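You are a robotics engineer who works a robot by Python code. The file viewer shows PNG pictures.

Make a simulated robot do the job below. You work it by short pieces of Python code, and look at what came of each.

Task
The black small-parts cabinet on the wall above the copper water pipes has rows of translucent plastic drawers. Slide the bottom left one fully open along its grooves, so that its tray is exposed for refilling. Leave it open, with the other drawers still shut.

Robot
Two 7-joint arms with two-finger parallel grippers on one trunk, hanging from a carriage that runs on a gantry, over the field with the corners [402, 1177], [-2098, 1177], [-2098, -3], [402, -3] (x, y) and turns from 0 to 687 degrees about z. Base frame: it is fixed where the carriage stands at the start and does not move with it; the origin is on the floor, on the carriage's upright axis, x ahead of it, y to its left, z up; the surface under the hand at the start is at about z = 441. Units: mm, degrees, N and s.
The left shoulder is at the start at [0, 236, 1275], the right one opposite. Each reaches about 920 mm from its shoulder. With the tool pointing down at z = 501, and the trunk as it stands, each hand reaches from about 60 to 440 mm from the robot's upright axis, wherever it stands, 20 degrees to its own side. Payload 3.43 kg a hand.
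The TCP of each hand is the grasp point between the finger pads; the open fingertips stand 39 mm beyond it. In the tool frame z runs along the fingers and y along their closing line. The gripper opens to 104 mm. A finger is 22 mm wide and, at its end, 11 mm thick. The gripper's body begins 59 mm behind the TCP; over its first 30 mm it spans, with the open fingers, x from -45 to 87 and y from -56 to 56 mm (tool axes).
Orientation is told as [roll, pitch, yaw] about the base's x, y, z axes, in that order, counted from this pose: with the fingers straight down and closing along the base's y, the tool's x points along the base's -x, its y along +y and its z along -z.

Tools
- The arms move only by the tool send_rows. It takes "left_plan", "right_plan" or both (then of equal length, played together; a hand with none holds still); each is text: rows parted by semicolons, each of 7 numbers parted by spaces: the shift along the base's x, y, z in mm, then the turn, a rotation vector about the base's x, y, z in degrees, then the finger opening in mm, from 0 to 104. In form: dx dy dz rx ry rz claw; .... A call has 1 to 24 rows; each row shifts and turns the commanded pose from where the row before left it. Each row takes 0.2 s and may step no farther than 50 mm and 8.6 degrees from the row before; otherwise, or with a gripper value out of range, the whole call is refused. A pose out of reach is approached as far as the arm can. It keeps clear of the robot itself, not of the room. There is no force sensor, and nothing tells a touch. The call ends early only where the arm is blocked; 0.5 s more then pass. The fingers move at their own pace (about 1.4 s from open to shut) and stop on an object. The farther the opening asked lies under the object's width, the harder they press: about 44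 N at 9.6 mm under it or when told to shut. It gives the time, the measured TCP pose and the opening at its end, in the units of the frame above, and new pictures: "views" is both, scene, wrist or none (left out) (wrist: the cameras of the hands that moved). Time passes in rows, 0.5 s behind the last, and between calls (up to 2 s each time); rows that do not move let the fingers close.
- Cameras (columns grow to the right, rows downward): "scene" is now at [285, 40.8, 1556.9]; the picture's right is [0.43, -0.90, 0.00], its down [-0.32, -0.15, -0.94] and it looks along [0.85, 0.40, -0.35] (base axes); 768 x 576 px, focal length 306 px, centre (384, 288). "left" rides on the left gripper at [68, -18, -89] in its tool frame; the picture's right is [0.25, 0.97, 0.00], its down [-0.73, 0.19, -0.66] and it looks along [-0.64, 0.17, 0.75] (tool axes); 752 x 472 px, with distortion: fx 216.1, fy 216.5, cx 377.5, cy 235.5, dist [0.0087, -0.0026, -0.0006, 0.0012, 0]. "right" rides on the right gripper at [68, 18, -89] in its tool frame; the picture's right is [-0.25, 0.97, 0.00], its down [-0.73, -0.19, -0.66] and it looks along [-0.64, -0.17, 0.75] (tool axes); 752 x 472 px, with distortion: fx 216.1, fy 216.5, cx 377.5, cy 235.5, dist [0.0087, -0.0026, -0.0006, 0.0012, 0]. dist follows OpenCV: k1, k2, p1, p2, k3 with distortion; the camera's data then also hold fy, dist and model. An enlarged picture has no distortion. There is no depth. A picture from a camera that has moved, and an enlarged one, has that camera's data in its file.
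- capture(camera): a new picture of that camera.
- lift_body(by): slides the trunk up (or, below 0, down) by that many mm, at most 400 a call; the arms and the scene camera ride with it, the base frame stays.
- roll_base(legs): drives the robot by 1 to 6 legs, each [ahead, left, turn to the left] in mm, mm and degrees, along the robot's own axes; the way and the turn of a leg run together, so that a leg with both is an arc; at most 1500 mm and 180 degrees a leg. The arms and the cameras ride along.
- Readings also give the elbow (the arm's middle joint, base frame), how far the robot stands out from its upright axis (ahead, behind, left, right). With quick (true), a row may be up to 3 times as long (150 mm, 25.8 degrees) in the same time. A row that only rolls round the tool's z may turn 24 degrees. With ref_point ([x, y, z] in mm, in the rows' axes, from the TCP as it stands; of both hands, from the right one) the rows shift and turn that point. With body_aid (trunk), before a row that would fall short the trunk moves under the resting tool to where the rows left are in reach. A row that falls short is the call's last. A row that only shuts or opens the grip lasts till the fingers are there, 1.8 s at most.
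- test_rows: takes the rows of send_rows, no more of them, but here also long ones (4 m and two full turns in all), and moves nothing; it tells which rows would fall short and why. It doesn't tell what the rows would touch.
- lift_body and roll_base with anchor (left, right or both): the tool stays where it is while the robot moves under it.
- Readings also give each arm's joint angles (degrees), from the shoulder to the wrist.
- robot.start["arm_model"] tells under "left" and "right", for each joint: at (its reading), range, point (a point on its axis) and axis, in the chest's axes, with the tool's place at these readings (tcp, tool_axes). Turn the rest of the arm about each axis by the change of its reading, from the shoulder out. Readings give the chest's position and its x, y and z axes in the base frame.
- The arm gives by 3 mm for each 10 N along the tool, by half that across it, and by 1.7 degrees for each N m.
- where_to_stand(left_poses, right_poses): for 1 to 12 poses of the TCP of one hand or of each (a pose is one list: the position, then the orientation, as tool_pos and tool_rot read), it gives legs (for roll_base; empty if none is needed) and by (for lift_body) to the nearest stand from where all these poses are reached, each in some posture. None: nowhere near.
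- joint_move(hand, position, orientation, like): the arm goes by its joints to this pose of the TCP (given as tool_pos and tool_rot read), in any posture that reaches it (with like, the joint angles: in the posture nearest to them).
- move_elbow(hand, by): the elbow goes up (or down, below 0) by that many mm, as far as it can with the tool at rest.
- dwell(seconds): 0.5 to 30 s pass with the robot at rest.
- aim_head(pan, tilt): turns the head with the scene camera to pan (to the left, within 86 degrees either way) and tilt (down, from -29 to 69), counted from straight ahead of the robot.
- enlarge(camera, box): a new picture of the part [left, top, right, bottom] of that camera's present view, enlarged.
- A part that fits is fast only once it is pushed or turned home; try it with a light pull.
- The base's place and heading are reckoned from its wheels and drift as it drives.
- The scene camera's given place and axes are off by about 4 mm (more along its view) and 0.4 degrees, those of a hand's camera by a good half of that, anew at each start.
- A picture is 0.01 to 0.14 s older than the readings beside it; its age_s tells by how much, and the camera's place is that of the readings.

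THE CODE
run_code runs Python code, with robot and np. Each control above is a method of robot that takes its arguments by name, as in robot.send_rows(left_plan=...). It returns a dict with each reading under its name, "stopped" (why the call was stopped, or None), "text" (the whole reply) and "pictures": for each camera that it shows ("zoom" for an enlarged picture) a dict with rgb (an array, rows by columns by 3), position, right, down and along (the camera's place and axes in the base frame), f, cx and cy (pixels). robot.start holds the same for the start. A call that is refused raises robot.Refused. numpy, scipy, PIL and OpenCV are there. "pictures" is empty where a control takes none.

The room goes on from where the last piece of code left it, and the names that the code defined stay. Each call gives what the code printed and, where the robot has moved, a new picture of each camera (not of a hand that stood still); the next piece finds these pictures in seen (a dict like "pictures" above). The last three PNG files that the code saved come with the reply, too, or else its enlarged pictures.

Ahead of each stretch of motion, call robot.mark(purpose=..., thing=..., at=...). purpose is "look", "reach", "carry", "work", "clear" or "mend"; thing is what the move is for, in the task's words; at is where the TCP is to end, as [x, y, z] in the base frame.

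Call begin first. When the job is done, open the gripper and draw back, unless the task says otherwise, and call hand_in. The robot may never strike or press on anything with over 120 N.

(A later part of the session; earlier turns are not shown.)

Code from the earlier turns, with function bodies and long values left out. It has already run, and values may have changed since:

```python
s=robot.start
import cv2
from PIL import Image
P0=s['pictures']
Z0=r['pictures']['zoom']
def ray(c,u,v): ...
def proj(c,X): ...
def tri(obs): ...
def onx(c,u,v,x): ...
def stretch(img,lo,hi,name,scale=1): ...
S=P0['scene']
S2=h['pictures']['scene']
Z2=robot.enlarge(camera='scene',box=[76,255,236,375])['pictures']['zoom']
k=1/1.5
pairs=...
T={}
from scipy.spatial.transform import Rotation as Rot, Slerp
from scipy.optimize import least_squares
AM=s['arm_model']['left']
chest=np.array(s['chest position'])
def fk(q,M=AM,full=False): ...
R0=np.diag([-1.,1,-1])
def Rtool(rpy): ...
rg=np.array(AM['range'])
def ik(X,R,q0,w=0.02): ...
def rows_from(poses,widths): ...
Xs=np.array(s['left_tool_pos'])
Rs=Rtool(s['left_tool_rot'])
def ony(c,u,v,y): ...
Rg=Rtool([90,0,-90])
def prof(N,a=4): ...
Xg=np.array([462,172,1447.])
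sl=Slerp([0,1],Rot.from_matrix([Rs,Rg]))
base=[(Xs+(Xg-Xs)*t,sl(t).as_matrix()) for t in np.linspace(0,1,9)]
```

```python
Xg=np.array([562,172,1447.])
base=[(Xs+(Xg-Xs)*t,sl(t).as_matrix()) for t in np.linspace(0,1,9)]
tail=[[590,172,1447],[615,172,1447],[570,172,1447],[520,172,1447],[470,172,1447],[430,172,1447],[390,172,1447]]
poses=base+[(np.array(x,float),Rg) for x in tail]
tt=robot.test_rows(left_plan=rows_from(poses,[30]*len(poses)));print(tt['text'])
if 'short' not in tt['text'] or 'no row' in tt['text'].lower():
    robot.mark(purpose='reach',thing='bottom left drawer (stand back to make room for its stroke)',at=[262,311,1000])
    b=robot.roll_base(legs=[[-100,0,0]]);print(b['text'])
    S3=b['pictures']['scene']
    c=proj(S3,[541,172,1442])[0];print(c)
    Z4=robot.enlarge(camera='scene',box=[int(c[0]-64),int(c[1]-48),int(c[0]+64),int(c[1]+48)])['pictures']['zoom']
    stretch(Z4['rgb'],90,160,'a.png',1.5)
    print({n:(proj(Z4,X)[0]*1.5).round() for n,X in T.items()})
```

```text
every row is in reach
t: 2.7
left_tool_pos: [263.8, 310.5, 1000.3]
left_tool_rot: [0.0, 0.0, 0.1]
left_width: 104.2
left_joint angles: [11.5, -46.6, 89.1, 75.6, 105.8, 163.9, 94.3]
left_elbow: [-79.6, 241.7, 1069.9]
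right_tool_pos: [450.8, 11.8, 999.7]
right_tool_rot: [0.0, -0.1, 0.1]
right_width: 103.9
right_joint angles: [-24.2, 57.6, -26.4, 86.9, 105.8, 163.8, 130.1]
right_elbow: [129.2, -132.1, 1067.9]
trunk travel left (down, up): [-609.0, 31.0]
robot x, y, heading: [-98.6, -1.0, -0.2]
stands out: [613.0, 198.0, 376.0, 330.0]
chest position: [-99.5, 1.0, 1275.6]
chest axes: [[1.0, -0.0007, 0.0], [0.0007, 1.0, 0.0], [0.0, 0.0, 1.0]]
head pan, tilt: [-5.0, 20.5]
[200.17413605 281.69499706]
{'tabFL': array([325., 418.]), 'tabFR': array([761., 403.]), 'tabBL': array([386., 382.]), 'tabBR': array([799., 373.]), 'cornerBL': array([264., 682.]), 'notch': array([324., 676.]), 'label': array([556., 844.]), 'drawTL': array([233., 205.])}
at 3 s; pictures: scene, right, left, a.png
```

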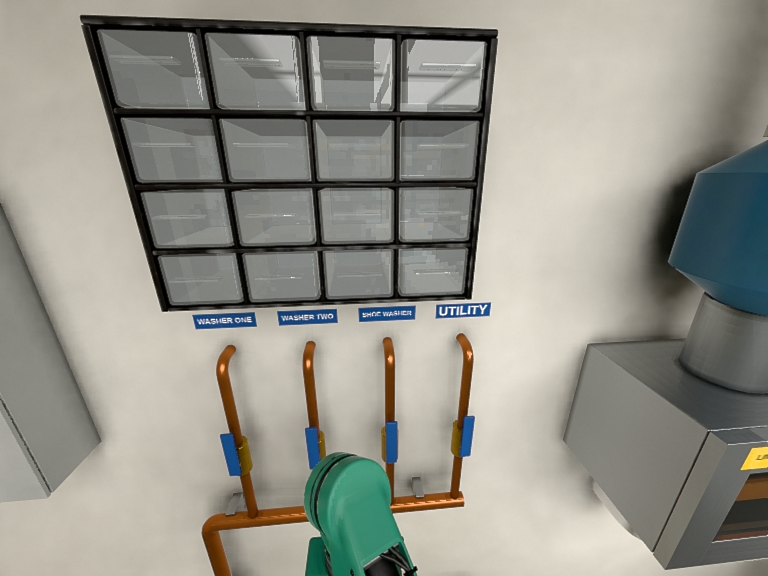

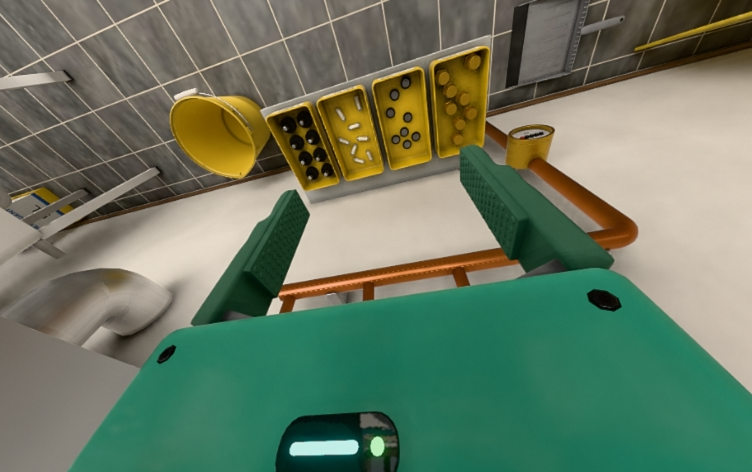

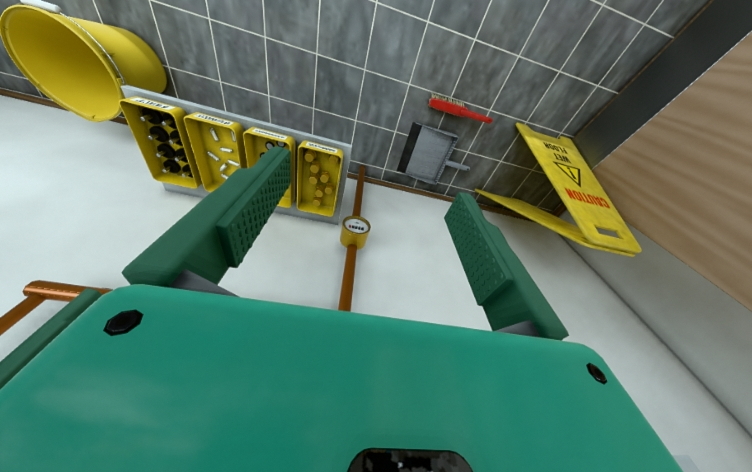

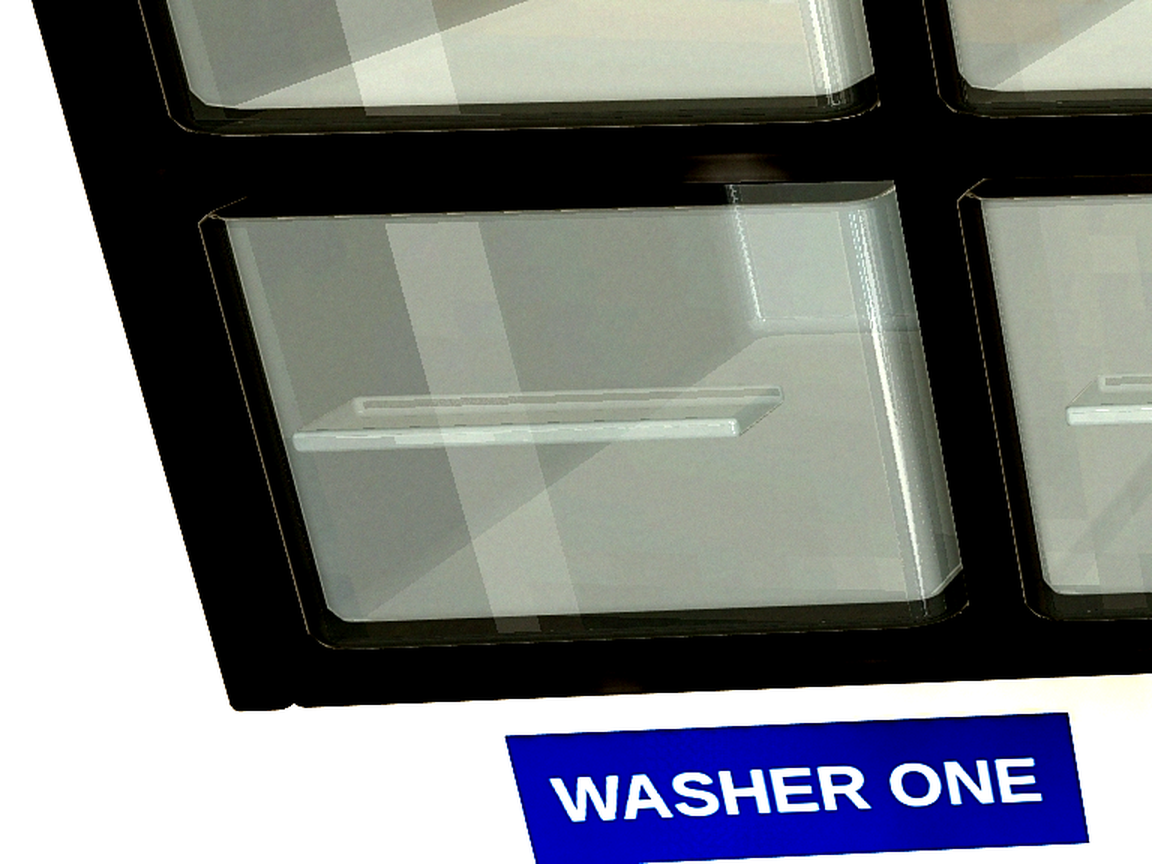

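```python
p3={'tabFL':(295,441),'tabFR':(736,427),'tabBL':(357,406),'tabBR':(779,395),'cornerBL':(232,708),'notch':(294,704),'label':(538,868),'drawTL':(200,223)}
obs={n:[(0,Z0,pairs[n][0][0]*k,pairs[n][0][1]*k),(1,Z2,pairs[n][1][0]*k,pairs[n][1][1]*k),(2,Z4,p3[n][0]*k,p3[n][1]*k)] for n in pairs}
obs['label']=obs['label'][:2]
obs['back']=[(0,Z0,670*k,318*k),(2,Z4,757*k,328*k)]
for n,a,b_,c in [('g1',(430,97),(157,88),(216,113)),('g2',(427,187),(182,190),(229,186)),('g3',(556,83),(291,91),(310,116)),('g4',(542,187),(303,189),(315,185)),('g5',(702,190),(413,188),(397,185)),('g6',(665,293),(411,269),(396,246)),('pipe1',(391,356),(209,381),(231,349)),('pipe4',(723,440),(480,367),(460,338)),('pipe3',(582,404),(394,371),(387,342))]:
    obs[n]=[(0,S,*a),(1,S2,*b_),(2,S3,*c)]
names=list(obs)
def adj(c,rv,tv,dv=np.zeros(4)):
    A=np.stack([c['right'],c['down'],c['along']],1)
    Rz=Rot.from_euler('z',dv[3],degrees=True).as_matrix()
    A2=Rz@A@Rot.from_rotvec(np.radians(rv)).as_matrix()
    d=dict(c);d['right'],d['down'],d['along']=A2.T;d['position']=c['position']+A@tv+dv[:3];return d
def res(p):
    rv,tv=p[:3],p[3:6];dv=p[6:18].reshape(3,4);X=p[18:].reshape(-1,3);o=[]
    for n,x in zip(names,X):
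        for i,c,u,v in obs[n]:
            o+=list((proj(adj(c,rv,tv,dv[i]),x)[0]-[u,v])/1.3)
    o+=list(rv/0.4)+list(tv/4)+list((dv/[0.7,0.7,0.7,0.1]).ravel())
    D=dict(zip(names,X))
    o+=[(D['tabFL'][2]-D['tabFR'][2])/.3,(D['tabFL'][2]-D['tabBL'][2])/.3,(D['tabFR'][2]-D['tabBR'][2])/.3]
    for g in ('g2','g3','g4','g5','g6'): o+=[(D[g][0]-D['g1'][0])/2]
    o+=[(D['g2'][2]-D['g5'][2]),(D['pipe1'][2]-D['pipe4'][2])/2]
    return np.array(o)
p0=np.r_[np.zeros(18),np.concatenate([tri([o[1:] for o in obs[n]])[0] for n in names])]
o=least_squares(res,p0,loss='soft_l1')
print(o.cost,o.x[:18].round(2))
B=dict(zip(names,o.x[18:].reshape(-1,3)))
for n in names: print(n,B[n].round(1))
SC=o.x[:18].copy()
```

```text
10.242978804343647 [ 0.42  0.06  0.25 -0.9  -1.09  3.98 -0.08  0.17 -0.12  0.   -0.01  0.01
  0.1   0.01  0.1  -0.18  0.02 -0.03]
tabFL [ 554.4  210.1 1443.2]
tabFR [ 554.6  155.9 1443.1]
tabBL [ 569.1  210.3 1443.2]
tabBR [ 569.   156.2 1443. ]
cornerBL [ 570.   236.8 1399.8]
notch [ 570.6  229.1 1399.8]
label [ 728.7  292.2 1295. ]
drawTL [ 572.   225.6 1467.7]
back [ 716.6  223.5 1410.6]
g1 [ 575.9  136.1 1619.5]
g2 [ 575.8  134.9 1547.1]
g3 [ 576.3   40.  1618.9]
g4 [ 576.4   38.3 1547.5]
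g5 [ 575.4  -57.6 1547.2]
g6 [ 575.9  -56.8 1473. ]
pipe1 [ 728.5  237.1 1250.3]
pipe4 [ 726.9 -208.7 1250.5]
pipe3 [ 733.4  -61.4 1246.5]
at 3 s; pictures: none, as the robot has not moved
```

```python
Xs=np.array(b['left_tool_pos']);Rs=Rtool(b['left_tool_rot'])
sl=Slerp([0,1],Rot.from_matrix([Rs,Rg]))
Xg=np.array([484,183,1443.])
C1=Xs+np.array([60,-30,170.]);C2=Xg+np.array([-90,0,-15.])
def bez(t): return (1-t)**3*Xs+3*(1-t)**2*t*C1+3*(1-t)*t*t*C2+t**3*Xg
ts=prof(19,3)
poses=[(bez(t),sl(min(1,t/0.97)).as_matrix()) for t in ts]
print(max(np.linalg.norm(a[0]-b_[0]) for a,b_ in zip(poses[:-1],poses[1:])),np.diff(ts).max()*120/.97)
ws=list(np.interp(np.arange(19),[0,3,13,18],[104,104,28,28]))
plan=rows_from(poses,ws)
tt=robot.test_rows(left_plan=plan);print(tt['text'])
if tt['text'].startswith('every'):
    robot.mark(purpose='reach',thing='tab of the bottom left drawer',at=list(Xg))
    m=robot.send_rows(left_plan=plan,views='both');print(m['text'])
    L=m['pictures']['left']
    print(proj(L,[B[n] for n in ('tabFL','tabFR','tabBL','tabBR')]))
```

```text
37.28389522008128 7.277137659187388
every row is in reach
t: 7.0
left_tool_pos: [483.7, 183.1, 1442.7]
left_tool_rot: [89.8, 0.1, -90.2]
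left_width: 28.4
left_joint angles: [-8.2, 9.9, 65.7, 82.1, 148.3, 80.6, 70.2]
left_elbow: [95.4, 207.7, 1108.8]
right_tool_pos: [451.7, 11.6, 998.8]
right_tool_rot: [0.0, -0.1, 0.1]
right_width: 103.9
right_joint angles: [-24.3, 58.3, -27.2, 87.3, 104.7, 165.0, 129.0]
right_elbow: [133.7, -131.4, 1066.2]
left joints allow a turn about the tool's z of: [240.0, -100.0]
trunk travel left (down, up): [-609.0, 31.0]
robot x, y, heading: [-99.1, -1.0, -0.2]
stands out: [613.0, 97.0, 316.0, 330.0]
chest position: [-98.5, 0.2, 1272.4]
chest axes: [[1.0, -0.0007, -0.0001], [0.0007, 1.0, 0.0001], [0.0001, -0.0001, 1.0]]
head pan, tilt: [-5.0, 20.5]
[[385.77271296 129.76785449]
 [368.07119962 196.55359075]
 [385.39889116 123.72001118]
 [368.6602125  187.76551706]]
at 7 s; pictures: scene, left
```

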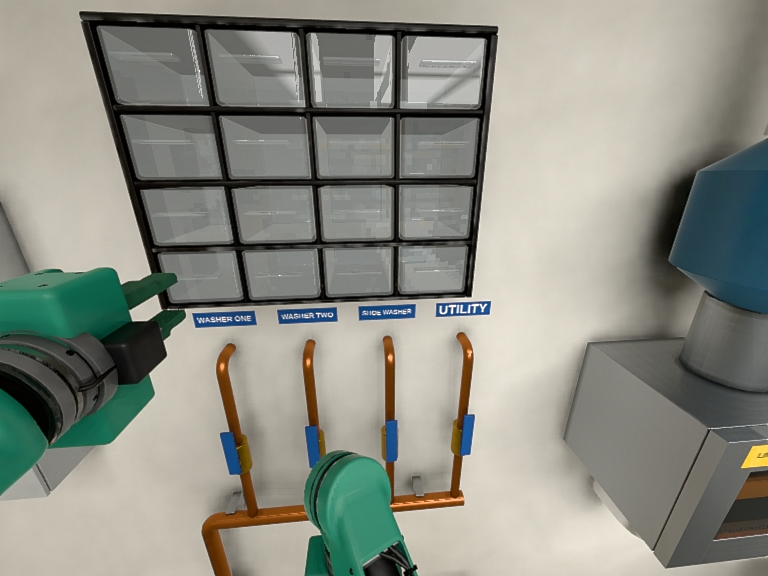

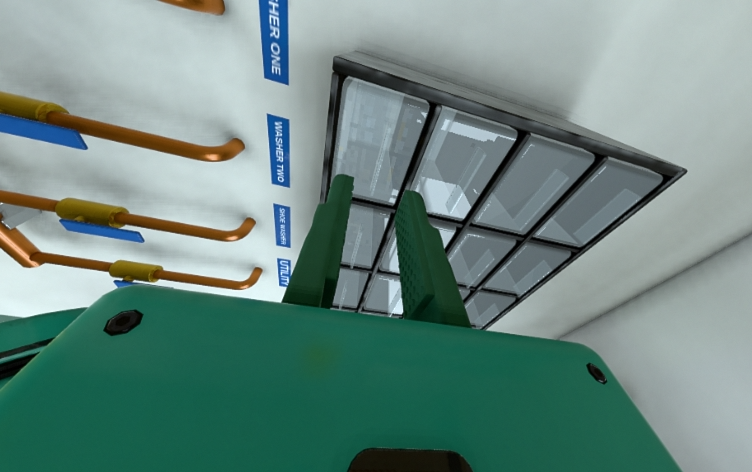

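```python
ZL=robot.enlarge(camera='left',box=[280,40,480,230])['pictures']['zoom']
print({a:b for a,b in ZL.items() if a!='rgb'},ZL['rgb'].shape)
stretch(ZL['rgb'],20,200,'a.png',1.8)
print({n:(proj(ZL,B[n])[0]*1.8).round() for n in B})
Z5=robot.enlarge(camera='scene',box=[130,236,258,332])['pictures']['zoom']
stretch(Z5['rgb'],20,170,'b.png',1.5)
print({n:(proj(adj(Z5,SC[:3],SC[3:6]),B[n])[0]*1.5).round() for n in B})
```

```text
{'position': array([ 394.9,  250.8, 1427.5]), 'right': array([0.0042, 0.2508, 0.9681]), 'down': array([-0.6581, -0.7282,  0.1914]), 'along': array([ 0.753 , -0.6378,  0.162 ]), 'f': 540.8, 'cx': 370.0, 'cy': 485.0, 'age_s': 0.03} (472, 752, 3)
{'tabFL': array([703., 399.]), 'tabFR': array([624., 698.]), 'tabBL': array([701., 372.]), 'tabBR': array([626., 659.]), 'cornerBL': array([454.,  84.]), 'notch': array([450., 150.]), 'label': array([ 109., -444.]), 'drawTL': array([874., 308.]), 'back': array([583., 134.]), 'g1': array([1305.,  878.]), 'g2': array([1037.,  823.]), 'g3': array([1095., 1101.]), 'g4': array([ 879., 1067.]), 'g5': array([ 775., 1229.]), 'g6': array([ 573., 1198.]), 'pipe1': array([ -65., -152.]), 'pipe4': array([ 126., 1029.]), 'pipe3': array([ 88., 804.])}
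{'tabFL': array([350., 391.]), 'tabFR': array([791., 377.]), 'tabBL': array([411., 356.]), 'tabBR': array([834., 345.]), 'cornerBL': array([287., 660.]), 'notch': array([348., 655.]), 'label': array([591., 825.]), 'drawTL': array([255., 174.]), 'back': array([811., 285.]), 'g1': array([  756., -1134.]), 'g2': array([ 879., -473.]), 'g3': array([ 1602., -1117.]), 'g4': array([1665., -481.]), 'g5': array([2412., -483.]), 'g6': array([2399.,   79.]), 'pipe1': array([ 910., 1004.]), 'pipe4': array([2977.,  907.]), 'pipe3': array([2318.,  940.])}
at 7 s; pictures: a.png, b.png
```

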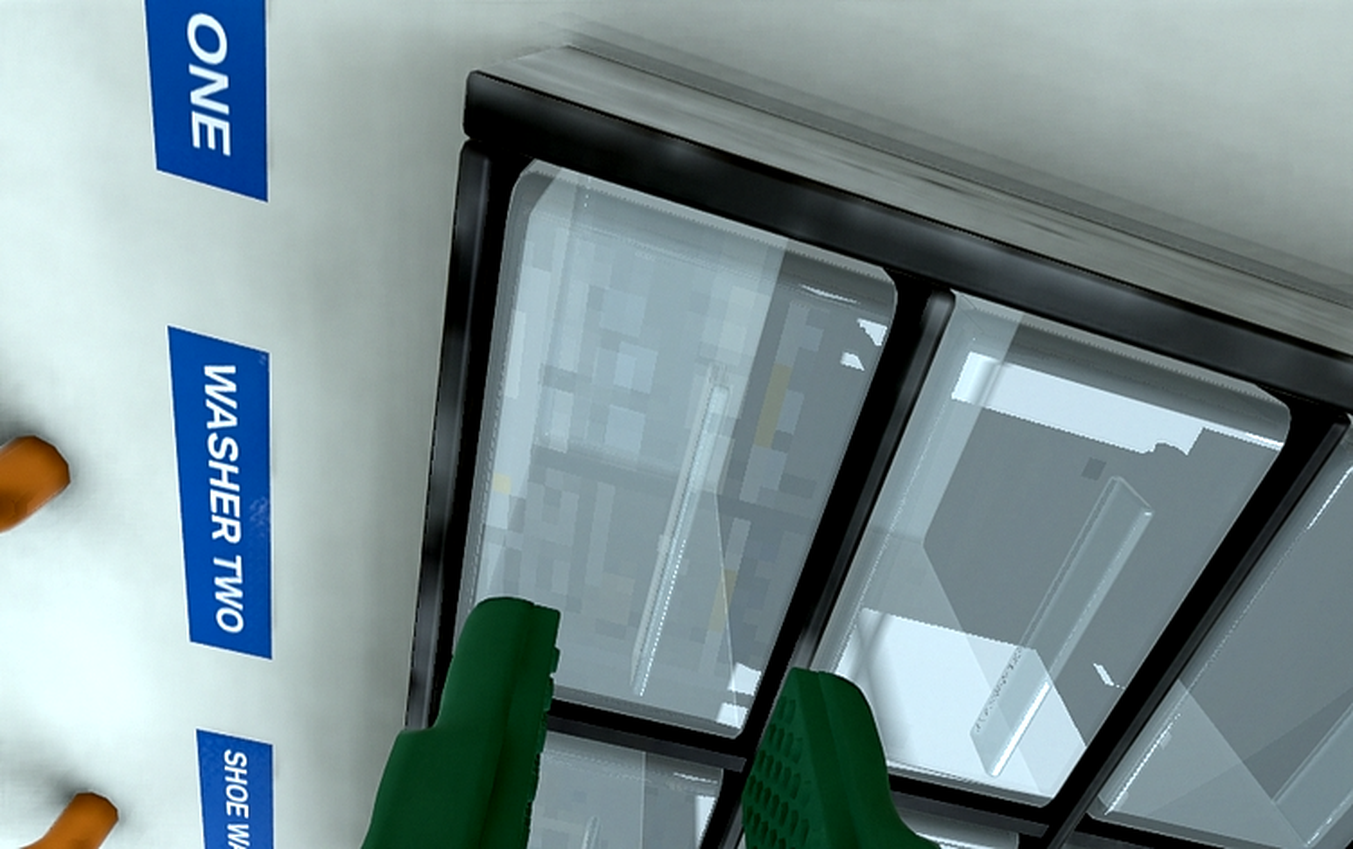

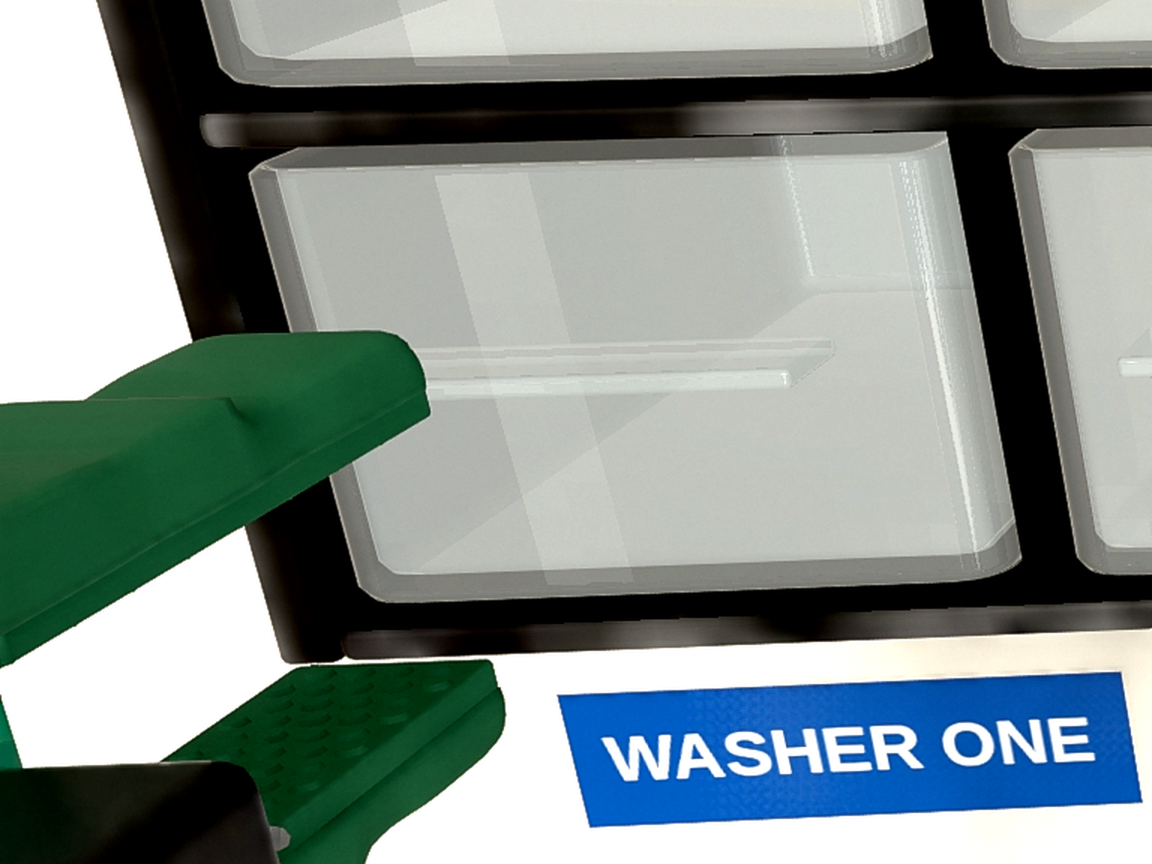

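```python
kk=1/1.8
ob=dict((n,list(v)) for n,v in obs.items())
for n,p in {'tabFL':(720,388),'tabFR':(639,694),'cornerBL':(470,73),'notch':(467,141)}.items(): ob[n].append((4,ZL,p[0]*kk,p[1]*kk))
for n,p in {'tabFR':(787,378),'tabBR':(832,346),'cornerBL':(284,660),'notch':(343,657),'drawTL':(249,175)}.items(): ob[n].append((3,Z5,p[0]*k,p[1]*k))
ob['loL']=[(3,Z5,300*k,666*k),(4,ZL,558*kk,611*kk)]
ob['upR']=[(3,Z5,430*k,412*k),(4,ZL,745*kk,765*kk)]
ob['loR']=[(3,Z5,491*k,661*k)]
ob['upL']=[(4,ZL,797*kk,670*kk)]
ob['labR']=[(3,Z5,1141*k,801*k),(4,ZL,157*kk,170*kk),(2,Z4,1088*k,842*k)]
ob['labRT']=[(3,Z5,1120*k,673*k),(4,ZL,267*kk,200*kk),(2,Z4,1068*k,713*k)]
nm=list(ob)
tcp=np.array(m['left_tool_pos']);Rt=Rtool(m['left_tool_rot'])
def res2(p):
    rv,tv=p[:3],p[3:6];dv=p[6:26].reshape(5,4);rw,tw=p[26:29],p[29:32];hw,hg,tl=p[32:35];X=p[35:].reshape(-1,3);o=[]
    for n,x in zip(nm,X):
        for i,c,u,v in ob[n]:
            cc=adj(c,rv,tv,dv[i]) if i<4 else adj(c,rw,tw,dv[i])
            o+=list((proj(cc,x)[0]-[u,v])/(1.3 if n[:2] not in('lo','up') else 3))
    o+=list(rv/0.4)+list(tv/4)+list((dv/[0.7,0.7,0.7,0.1]).ravel())+list(rw/.25)+list(tw/2)
    D=dict(zip(nm,X))
    o+=[(D['tabFL'][2]-D['tabFR'][2])/.3,(D['tabFL'][2]-D['tabBL'][2])/.3,(D['tabFR'][2]-D['tabBR'][2])/.3]
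    for g in ('g2','g3','g4','g5','g6'): o+=[(D[g][0]-D['g1'][0])/2]
    o+=[(D['g2'][2]-D['g5'][2]),(D['pipe1'][2]-D['pipe4'][2])/2]
    for n,sx,sy in (('loL',1,-1),('loR',-1,-1),('upL',1,1),('upR',-1,1)):
        o+=list((D[n]-(tcp+Rt@[sx*hw,sy*hg,tl]))/0.6)
    o+=[(hg-14.2)/1,(tl-39)/1,(hw-9)/3]
    return np.array(o)
init={**B,'labR':np.array([728,200,1295.]),'labRT':np.array([728,200,1320.])}
for n,sx,sy in (('loL',1,-1),('loR',-1,-1),('upL',1,1),('upR',-1,1)): init[n]=tcp+Rt@[sx*9,sy*14,39]
p0=np.r_[SC[:6],np.zeros(26),9,14,39,np.concatenate([init[n] for n in nm])]
o2=least_squares(res2,p0,loss='soft_l1')
print(o2.cost,o2.x[:35].round(2))
B2=dict(zip(nm,o2.x[35:].reshape(-1,3)))
for n in nm: print(n,B2[n].round(1))
```

```text
28.482375814953215 [ 3.500e-01  2.900e-01  3.200e-01  2.390e+00 -7.160e+00  4.670e+00
 -2.000e-02 -1.000e-01 -1.200e-01 -2.000e-02  1.110e+00 -5.000e-02
  2.100e-01 -4.000e-02 -3.900e-01 -1.000e-02  6.000e-02  2.000e-02
 -6.000e-02  6.000e-02 -7.000e-02  2.000e-02  3.600e-01 -1.000e-02
 -1.000e-01  0.000e+00 -1.000e-02  3.000e-02  2.200e-01 -8.400e-01
 -4.460e+00  4.920e+00  9.960e+00  1.550e+01  3.364e+01]
tabFL [ 566.   211.1 1445.2]
tabFR [ 565.6  155.2 1445.3]
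tabBL [ 581.   211.1 1445.3]
tabBR [ 580.4  155.4 1445.2]
cornerBL [ 582.1  238.4 1400.6]
notch [ 582.5  230.4 1400.9]
label [ 745.3  294.5 1292.8]
drawTL [ 584.4  227.1 1470.3]
back [ 731.2  223.5 1412. ]
g1 [ 587.9  135.1 1626.2]
g2 [ 587.8  133.8 1551.9]
g3 [ 588.3   36.4 1625.8]
g4 [ 588.4   34.7 1552.4]
g5 [ 587.5  -64.1 1552. ]
g6 [ 587.9  -63.3 1475.7]
pipe1 [ 743.3  237.2 1247.9]
pipe4 [ 739.9 -219.2 1248.1]
pipe3 [ 746.9  -68.3 1244.2]
loL [ 516.7  193.3 1427.2]
upR [ 517.7  173.1 1457.8]
loR [ 517.2  172.9 1426.8]
upL [ 517.2  192.7 1458.6]
labR [ 746.2  183.3 1292.4]
labRT [ 746.8  183.4 1322.2]
at 7 s; pictures: none, as the robot has not moved
```

```python
def draw(c,segs,name,sc=1,box=None,lo=0,hi=255):
    a=(np.clip((c['rgb'].astype(float)-lo)/(hi-lo),0,1)*255).astype(np.uint8)
    off=np.zeros(2)
    if box: a=a[box[1]:box[3],box[0]:box[2]];off=np.array(box[:2])
    a=cv2.resize(np.ascontiguousarray(a),None,fx=sc,fy=sc,interpolation=cv2.INTER_CUBIC)
    for pts,col in segs:
        p=(proj(c,pts)-off)*sc
        cv2.polylines(a,[np.round(p).astype(np.int32)],False,col,1,cv2.LINE_AA)
    Image.fromarray(a).save(name)
def fing(tcp,Rt,w,tl=39):
    return [([tcp+Rt@[x,sy*w/2,z] for x,z in ((11,0),(11,tl),(-11,tl),(-11,0))],(255,0,0)) for sy in (1,-1)]
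draw(P0['left'],fing(np.array(s['left_tool_pos']),Rtool(s['left_tool_rot']),104),'a.png',3,[180,110,580,350],0,200)
draw(ZL,fing(tcp,Rt,28.4),'b.png',3,[180,250,580,472],0,120)
draw(Z5,fing(tcp,Rt,28.4),'c.png',2,[0,150,500,576],0,160)
print(ray(ZL,470*kk,73*kk),ray(L,334,57))
```

```text
[ 0.98702132 -0.06858243 -0.14520798] [ 0.98698892 -0.06981788 -0.14483897]
at 7 s; pictures: a.png, b.png, c.png
```

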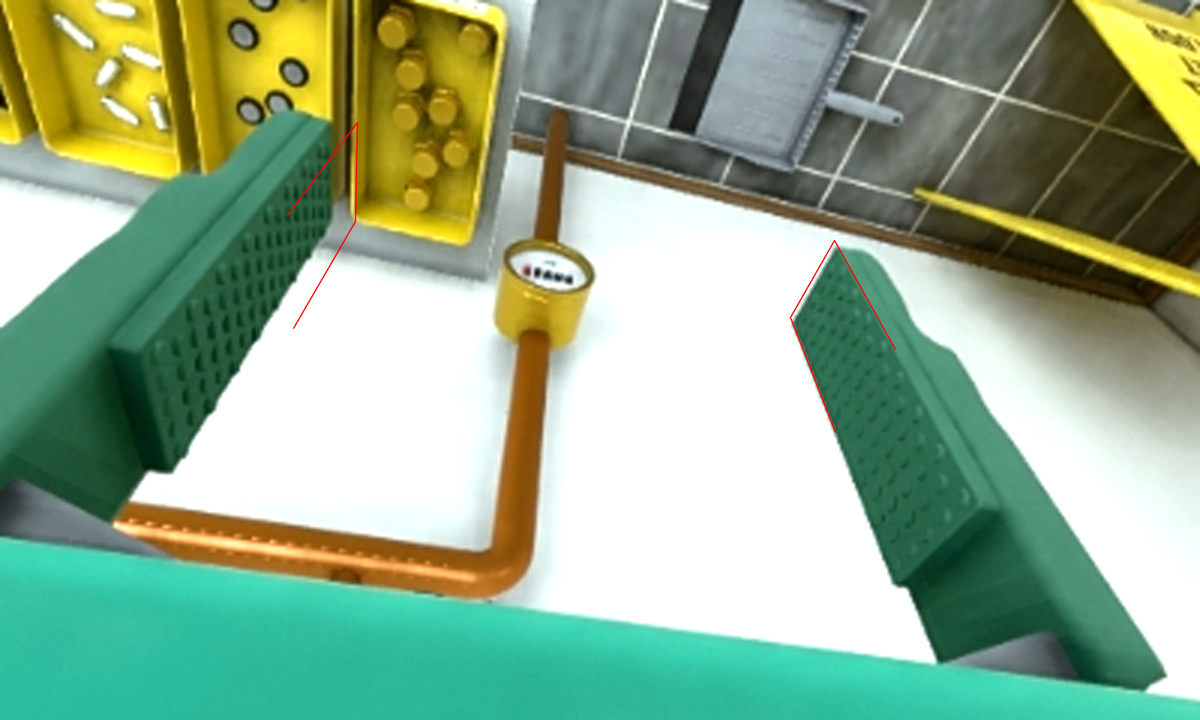

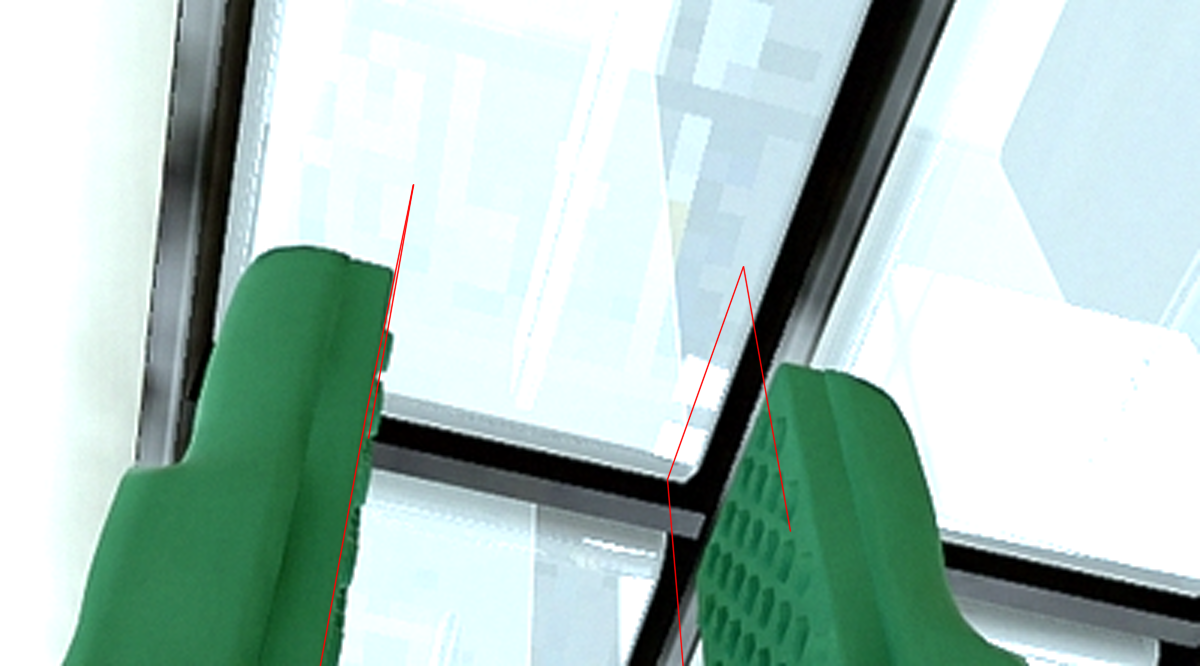

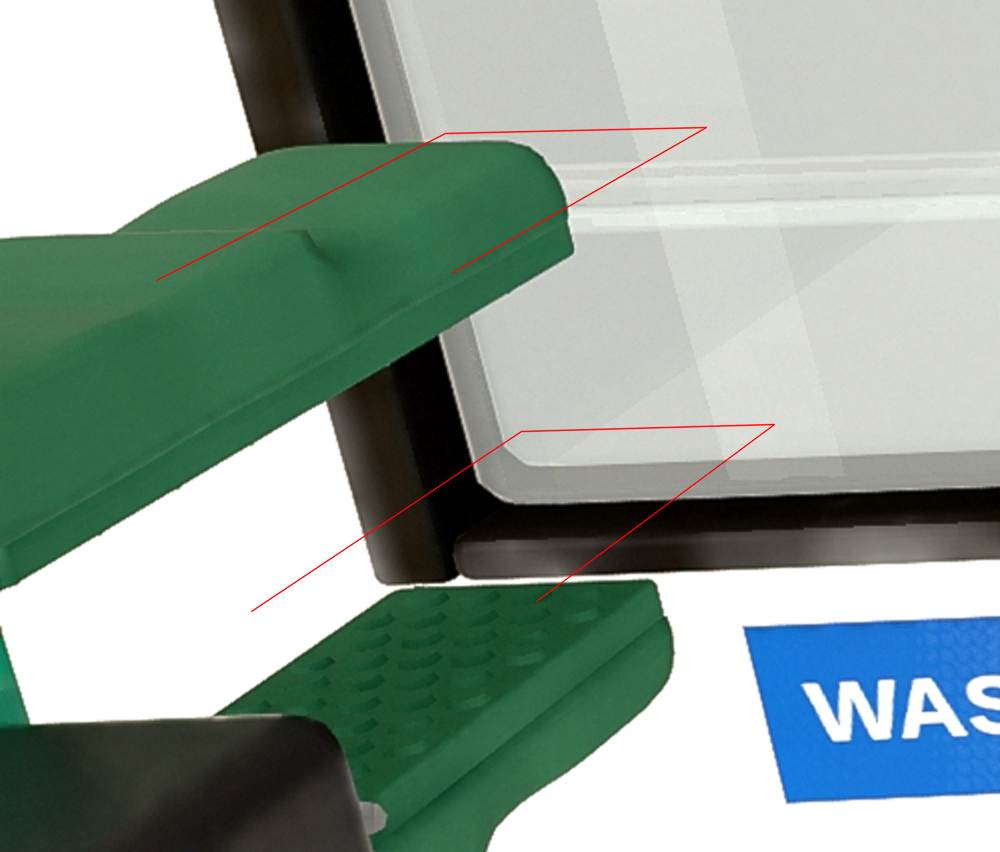

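```python
ob['loL']=[(3,Z5,398/2,150+590/2),(4,ZL,180+393/3,250+269/3)]
ob['upR']=[(3,Z5,574/2,150+254/2),(4,ZL,180+701/3,250+568/3)]
ob['loR']=[(3,Z5,655/2,150+580/2)]
ob['upL']=[(4,ZL,180+781/3,250+364/3)]
L0=P0['left'];tcp0=np.array(s['left_tool_pos']);Rt0=Rtool(s['left_tool_rot'])
openpts=[((1,-1),(331,122)),((-1,-1),(331,217)),((1,1),(836,247)),((-1,1),(794,319))]
def res3(p):
    rv,tv=p[:3],p[3:6];dv=p[6:26].reshape(5,4);rw,tw=p[26:29],p[29:32];hw,hg,tl,hg0,tl0=p[32:37];X=p[37:].reshape(-1,3);o=[]
    for n,x in zip(nm,X):
        for i,c,u,v in ob[n]:
            cc=adj(c,rv,tv,dv[i]) if i<4 else adj(c,rw,tw,dv[i])
            o+=list((proj(cc,x)[0]-[u,v])/(1.3 if n[:2] not in('lo','up') else 2))
    o+=list(rv/0.4)+list(tv/4)+list((dv/[0.7,0.7,0.7,0.1]).ravel())+list(rw/.25)+list(tw/2)
    D=dict(zip(nm,X))
    o+=[(D['tabFL'][2]-D['tabFR'][2])/.3,(D['tabFL'][2]-D['tabBL'][2])/.3,(D['tabFR'][2]-D['tabBR'][2])/.3]
    for g in ('g2','g3','g4','g5','g6'): o+=[(D[g][0]-D['g1'][0])/2]
    o+=[(D['g2'][2]-D['g5'][2]),(D['pipe1'][2]-D['pipe4'][2])/2]
    for n,sx,sy in (('loL',1,-1),('loR',-1,-1),('upL',1,1),('upR',-1,1)):
        o+=list((D[n]-(tcp+Rt@[sx*hw,sy*hg,tl]))/0.5)
    for (sx,sy),(u,v) in openpts:
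        o+=list((proj(adj(L0,rw,tw),tcp0+Rt0@[sx*hw,sy*hg0,tl0])[0]-[180+u/3,110+v/3])/1.2)
    o+=[(hg-14.2)/2,(tl0-39)/1,(hw-11)/1,(hg0-52-(hg-14.2))/1]
    return np.array(o)
p0=np.r_[o2.x[:35],52,39,o2.x[35:]]
o3=least_squares(res3,p0)
np.set_printoptions(suppress=True,linewidth=150)
print(o3.cost,o3.x[:37].round(2))
B3=dict(zip(nm,o3.x[37:].reshape(-1,3)))
cov=np.linalg.inv(o3.jac.T@o3.jac);sd=np.sqrt(np.diag(cov))
for i,n in enumerate(nm): print(n,B3[n].round(1),sd[37+3*i:40+3*i].round(1))
J=np.zeros(len(p0));J[37+3*nm.index('tabBL')]=1;J[37+3*nm.index('upL')]=-1;print(J@o3.x,np.sqrt(J@cov@J))
```

```text
22.31235140818351 [ 0.44  0.12  0.24 -0.8  -3.93  3.05 -0.1   0.21 -0.13  0.01  0.09 -0.03  0.18  0.01 -0.07 -0.1   0.03 -0.01  0.1  -0.08 -0.01 -0.02 -0.02 -0.59
 -1.62 -0.02 -0.02  0.14  0.13  0.96 -0.52  2.02 10.36 15.12 23.92 54.07 38.51]
tabFL [ 556.4  210.9 1445.5] [2.  0.5 0.4]
tabFR [ 556.3  156.2 1445.6] [1.9 0.5 0.4]
tabBL [ 571.1  211.  1445.5] [2.2 0.7 0.5]
tabBR [ 570.8  156.4 1445.5] [2.1 0.6 0.5]
cornerBL [ 571.8  237.4 1402. ] [2.3 0.7 0.6]
notch [ 572.2  229.6 1402.2] [2.2 0.6 0.6]
label [ 732.1  293.3 1296.3] [7.7 4.5 4.2]
drawTL [ 574.4  226.7 1470.1] [2.5 1.1 0.6]
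back [ 719.7  224.2 1412.7] [10.1  4.3  3. ]
g1 [ 577.3  136.2 1622.7] [4.4 1.9 1.5]
g2 [ 577.2  134.9 1550.1] [4.6 2.  1. ]
g3 [ 578.    39.8 1622.3] [4.7 1.3 1.5]
g4 [ 578.    38.1 1550.6] [4.7 1.3 1.1]
g5 [ 576.8  -58.4 1550.3] [4.7 2.  1.1]
g6 [ 577.4  -57.6 1475.8] [4.6 2.  1.5]
pipe1 [ 730.8  237.4 1252.1] [11.8  6.   7.7]
pipe4 [ 729.  -210.4 1252.2] [11.6  6.6  7.6]
pipe3 [ 735.3  -62.3 1248.5] [16.5  3.7 11. ]
loL [ 507.5  193.6 1427.8] [1.7 0.3 0.4]
upR [ 507.7  172.8 1457.8] [1.6 0.4 0.4]
loR [ 507.6  172.7 1427.7] [1.7 0.4 0.4]
upL [ 507.6  193.3 1458. ] [1.7 0.4 0.4]
labR [ 731.6  183.4 1296.8] [4.1 1.  1.7]
labRT [ 732.2  183.6 1325.9] [4.  1.  1.4]
63.516831668129896 1.2306955497980487
at 7 s; pictures: none, as the robot has not moved
```

```python
cmd=np.array([484,183,1443.])
Xg=np.array([546,183.5,1445.8])
fx=[0,.1,.3,.52,.72,.87,.96,1];fz=[0,.3,.7,1,1,1,1,1]
poses=[(cmd+(Xg-cmd)*[a,c,c],Rg) for a,c in zip(fx,fz)]
robot.mark(purpose='reach',thing='tab of the bottom left drawer',at=list(Xg))
m2=robot.send_rows(left_plan=rows_from(poses,[20,12,12,12,12,12,12]),views='both');print(m2['text'])
cmd=Xg
ZL2=robot.enlarge(camera='left',box=[320,130,460,240])['pictures']['zoom']
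Z6=robot.enlarge(camera='scene',box=[130,236,258,332])['pictures']['zoom']
stretch(ZL2['rgb'],0,190,'a.png',1.8);stretch(Z6['rgb'],20,170,'b.png',1.5)
```

```text
t: 8.6
left_tool_pos: [543.9, 182.5, 1446.3]
left_tool_rot: [89.8, 0.1, -90.2]
left_width: 12.7
left_joint angles: [-7.0, 20.6, 60.0, 71.4, 151.8, 73.5, 73.0]
left_elbow: [120.6, 208.7, 1131.6]
right_tool_pos: [451.8, 11.5, 998.8]
right_tool_rot: [0.0, -0.1, 0.1]
right_width: 103.9
right_joint angles: [-24.3, 58.3, -27.2, 87.3, 104.7, 165.0, 129.0]
right_elbow: [133.7, -131.4, 1066.2]
left joints allow a turn about the tool's z of: [250.0, -100.0]
trunk travel left (down, up): [-609.0, 31.0]
robot x, y, heading: [-99.1, -1.0, -0.2]
stands out: [667.0, 97.0, 315.0, 330.0]
chest position: [-98.4, 0.2, 1272.4]
chest axes: [[1.0, -0.0007, 0.0001], [0.0007, 1.0, 0.0], [-0.0001, 0.0, 1.0]]
head pan, tilt: [-5.0, 20.5]
at 9 s; pictures: scene, left, a.png, b.png
```

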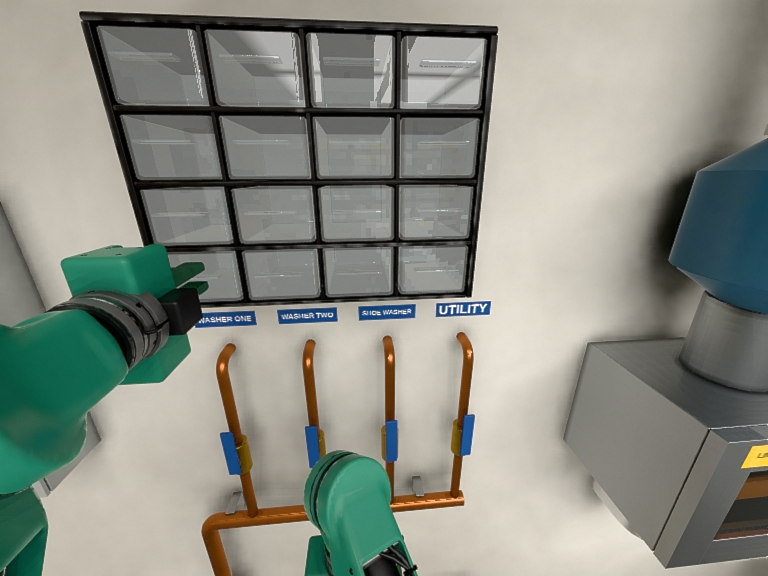

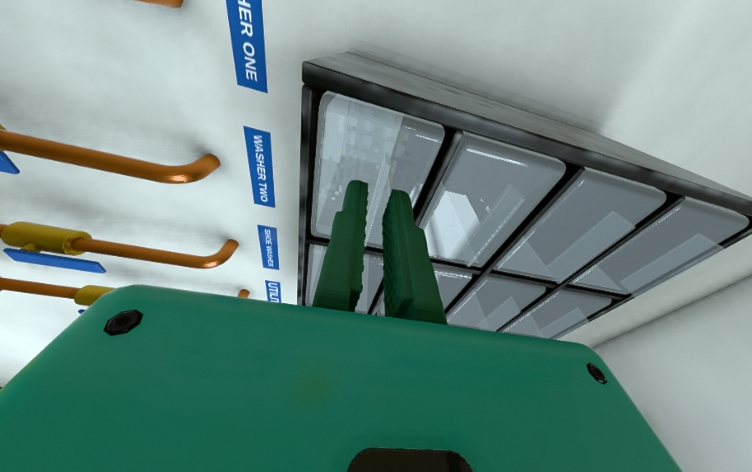

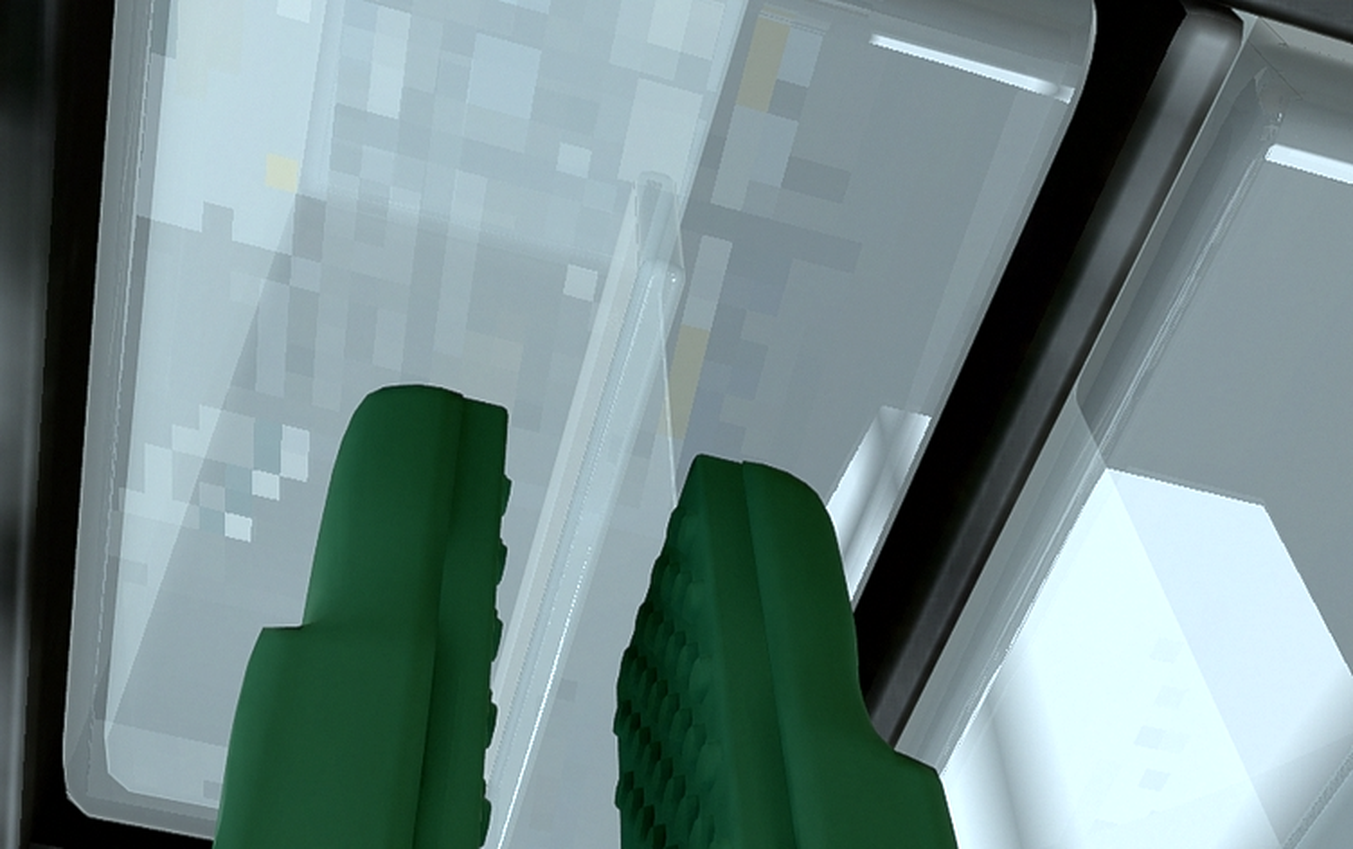

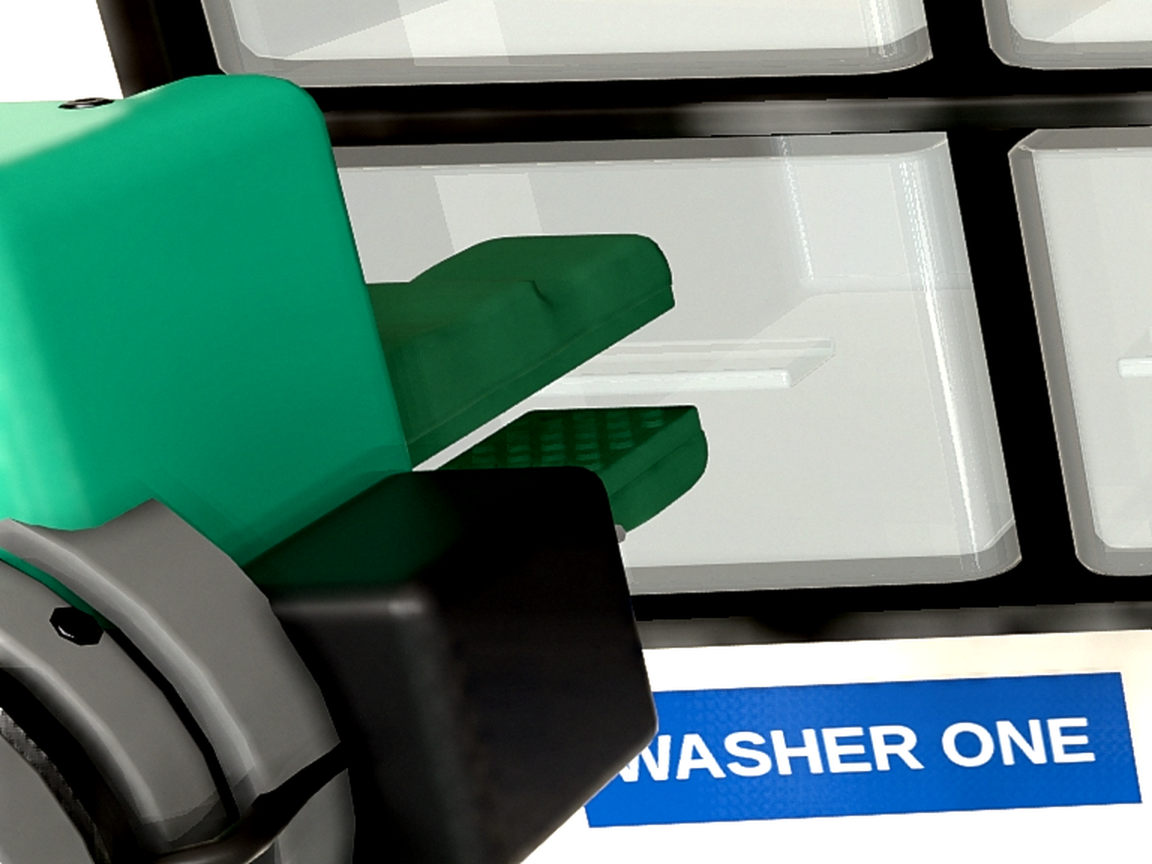

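```python
p=o3.x
dv=p[6:26].reshape(5,4)
cS=adj(Z6,p[:3],p[3:6],dv[3]);cL=adj(ZL2,p[26:29],p[29:32],dv[4]);cL1=adj(ZL,p[26:29],p[29:32],dv[4])
print('loL',tri([(cS,525*k,411*k),(cL,507*kk,407*kk)]))
print('upR',tri([(cS,675*k,305*k),(cL,622*kk,655*kk)]))
c4=adj(Z4,p[:3],p[3:6],dv[2]);c0=adj(Z0,p[:3],p[3:6],dv[0])
print('tabFL',tri([(c4,295*k,441*k),(cL,665*kk,268*kk)]),tri([(cL1,720*kk,388*kk),(cL,665*kk,268*kk)]))
print('tabBL',tri([(c4,357*k,406*k),(cL,655*kk,182*kk)]))
for n in ('tabFL','tabBL'): print(n,proj(cL,B3[n])*1.8)
# finger tips in tool frame from the wrist camera alone
tcp2=np.array(m2['left_tool_pos']);Rt2=Rtool(m2['left_tool_rot'])
def tip(c,tc,R,u,v,xx=10.36):
    o_=R.T@(c['position']-tc);d=R.T@ray(c,u,v);return o_+d*(xx-o_[0])/d[0]
print(tip(cL,tcp2,Rt2,507*kk,407*kk),tip(cL,tcp2,Rt2,697*kk,455*kk))
print(tip(cL1,tcp,Rt,180+393/3,250+269/3),tip(cL1,tcp,Rt,180+781/3,250+364/3))
```

```text
loL (array([ 565.64201868,  194.44948301, 1439.01917084]), [array([0.9, 1.7]), array([ 3. , -0.5])])
upR (array([ 568.03247583,  173.92399191, 1452.76305667]), [array([-0.1, -0.1]), array([-0.1,  0. ])])
tabFL (array([ 556.30278285,  210.70152301, 1445.3590094 ]), [array([0.9, 0.9]), array([ 2.1, -0.4])]) (array([ 554.17193583,  211.48672539, 1444.95147399]), [array([-0.5, -0. ]), array([ 1.3, -0. ])])
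tabBL (array([ 570.7003195 ,  210.55901354, 1445.33342313]), [array([1.1, 1.2]), array([ 2.5, -0.5])])
tabFL [[671.65568483 263.10200868]]
tabBL [[663.91914644 172.74946688]]
[10.36       -7.31576048 24.65411584] [10.36        7.09902122 24.13228753]
[ 10.36       -14.64196585  24.22209753] [10.36       15.54742597 23.71138311]
at 9 s; pictures: none, as the robot has not moved
```

```python
robot.mark(purpose='reach',thing='tab of the bottom left drawer',at=[545,183,1446])
g=robot.send_rows(left_plan='0 0 0 0 0 0 0',views='none')
print(g['left_tool_pos'],g['left_tool_rot'],g['left_width'],g['stopped'])
x0=g['left_tool_pos'][0]
if g['left_width']<5:
    robot.mark(purpose='work',thing='bottom left drawer',at=[461,183.5,1446])
    steps=[3,7,11,13,13,13,11,8,4,2]
    m3=robot.send_rows(left_plan='; '.join('%g 0 0 0 0 0 0'%-d for d in steps),views='both');print(m3['text'])
    cmd=cmd-[sum(steps),0,0];print(cmd)
    ZL3=robot.enlarge(camera='left',box=[280,40,480,240])['pictures']['zoom']
    Z7=robot.enlarge(camera='scene',box=[100,220,280,355])['pictures']['zoom']
    stretch(ZL3['rgb'],0,220,'a.png',1.5);stretch(Z7['rgb'],0,220,'b.png',1.5)
```

```text
[545.0, 182.3, 1445.9] [89.8, 0.0, -90.2] 3.0 None
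t: 12.4
left_tool_pos: [461.0, 183.9, 1445.6]
left_tool_rot: [89.7, 0.0, -90.2]
left_width: 3.0
left_joint angles: [-8.6, 6.2, 68.6, 84.8, 147.1, 83.0, 69.2]
left_elbow: [82.4, 208.9, 1105.7]
right_tool_pos: [451.6, 11.4, 998.7]
right_tool_rot: [0.0, -0.1, 0.1]
right_width: 103.9
right_joint angles: [-24.3, 58.0, -26.9, 87.2, 105.3, 164.4, 129.5]
right_elbow: [135.1, -128.8, 1070.3]
left joints allow a turn about the tool's z of: [240.0, -100.0]
trunk travel left (down, up): [-609.0, 31.0]
robot x, y, heading: [-99.1, -1.0, -0.2]
stands out: [612.0, 97.0, 317.0, 330.0]
chest position: [-98.2, 0.5, 1273.5]
chest axes: [[1.0, -0.0007, -0.0002], [0.0007, 1.0, -0.0001], [0.0002, 0.0001, 1.0]]
head pan, tilt: [-5.0, 20.5]
[ 461.   183.5 1445.8]
at 12 s; pictures: scene, left, a.png, b.png
```

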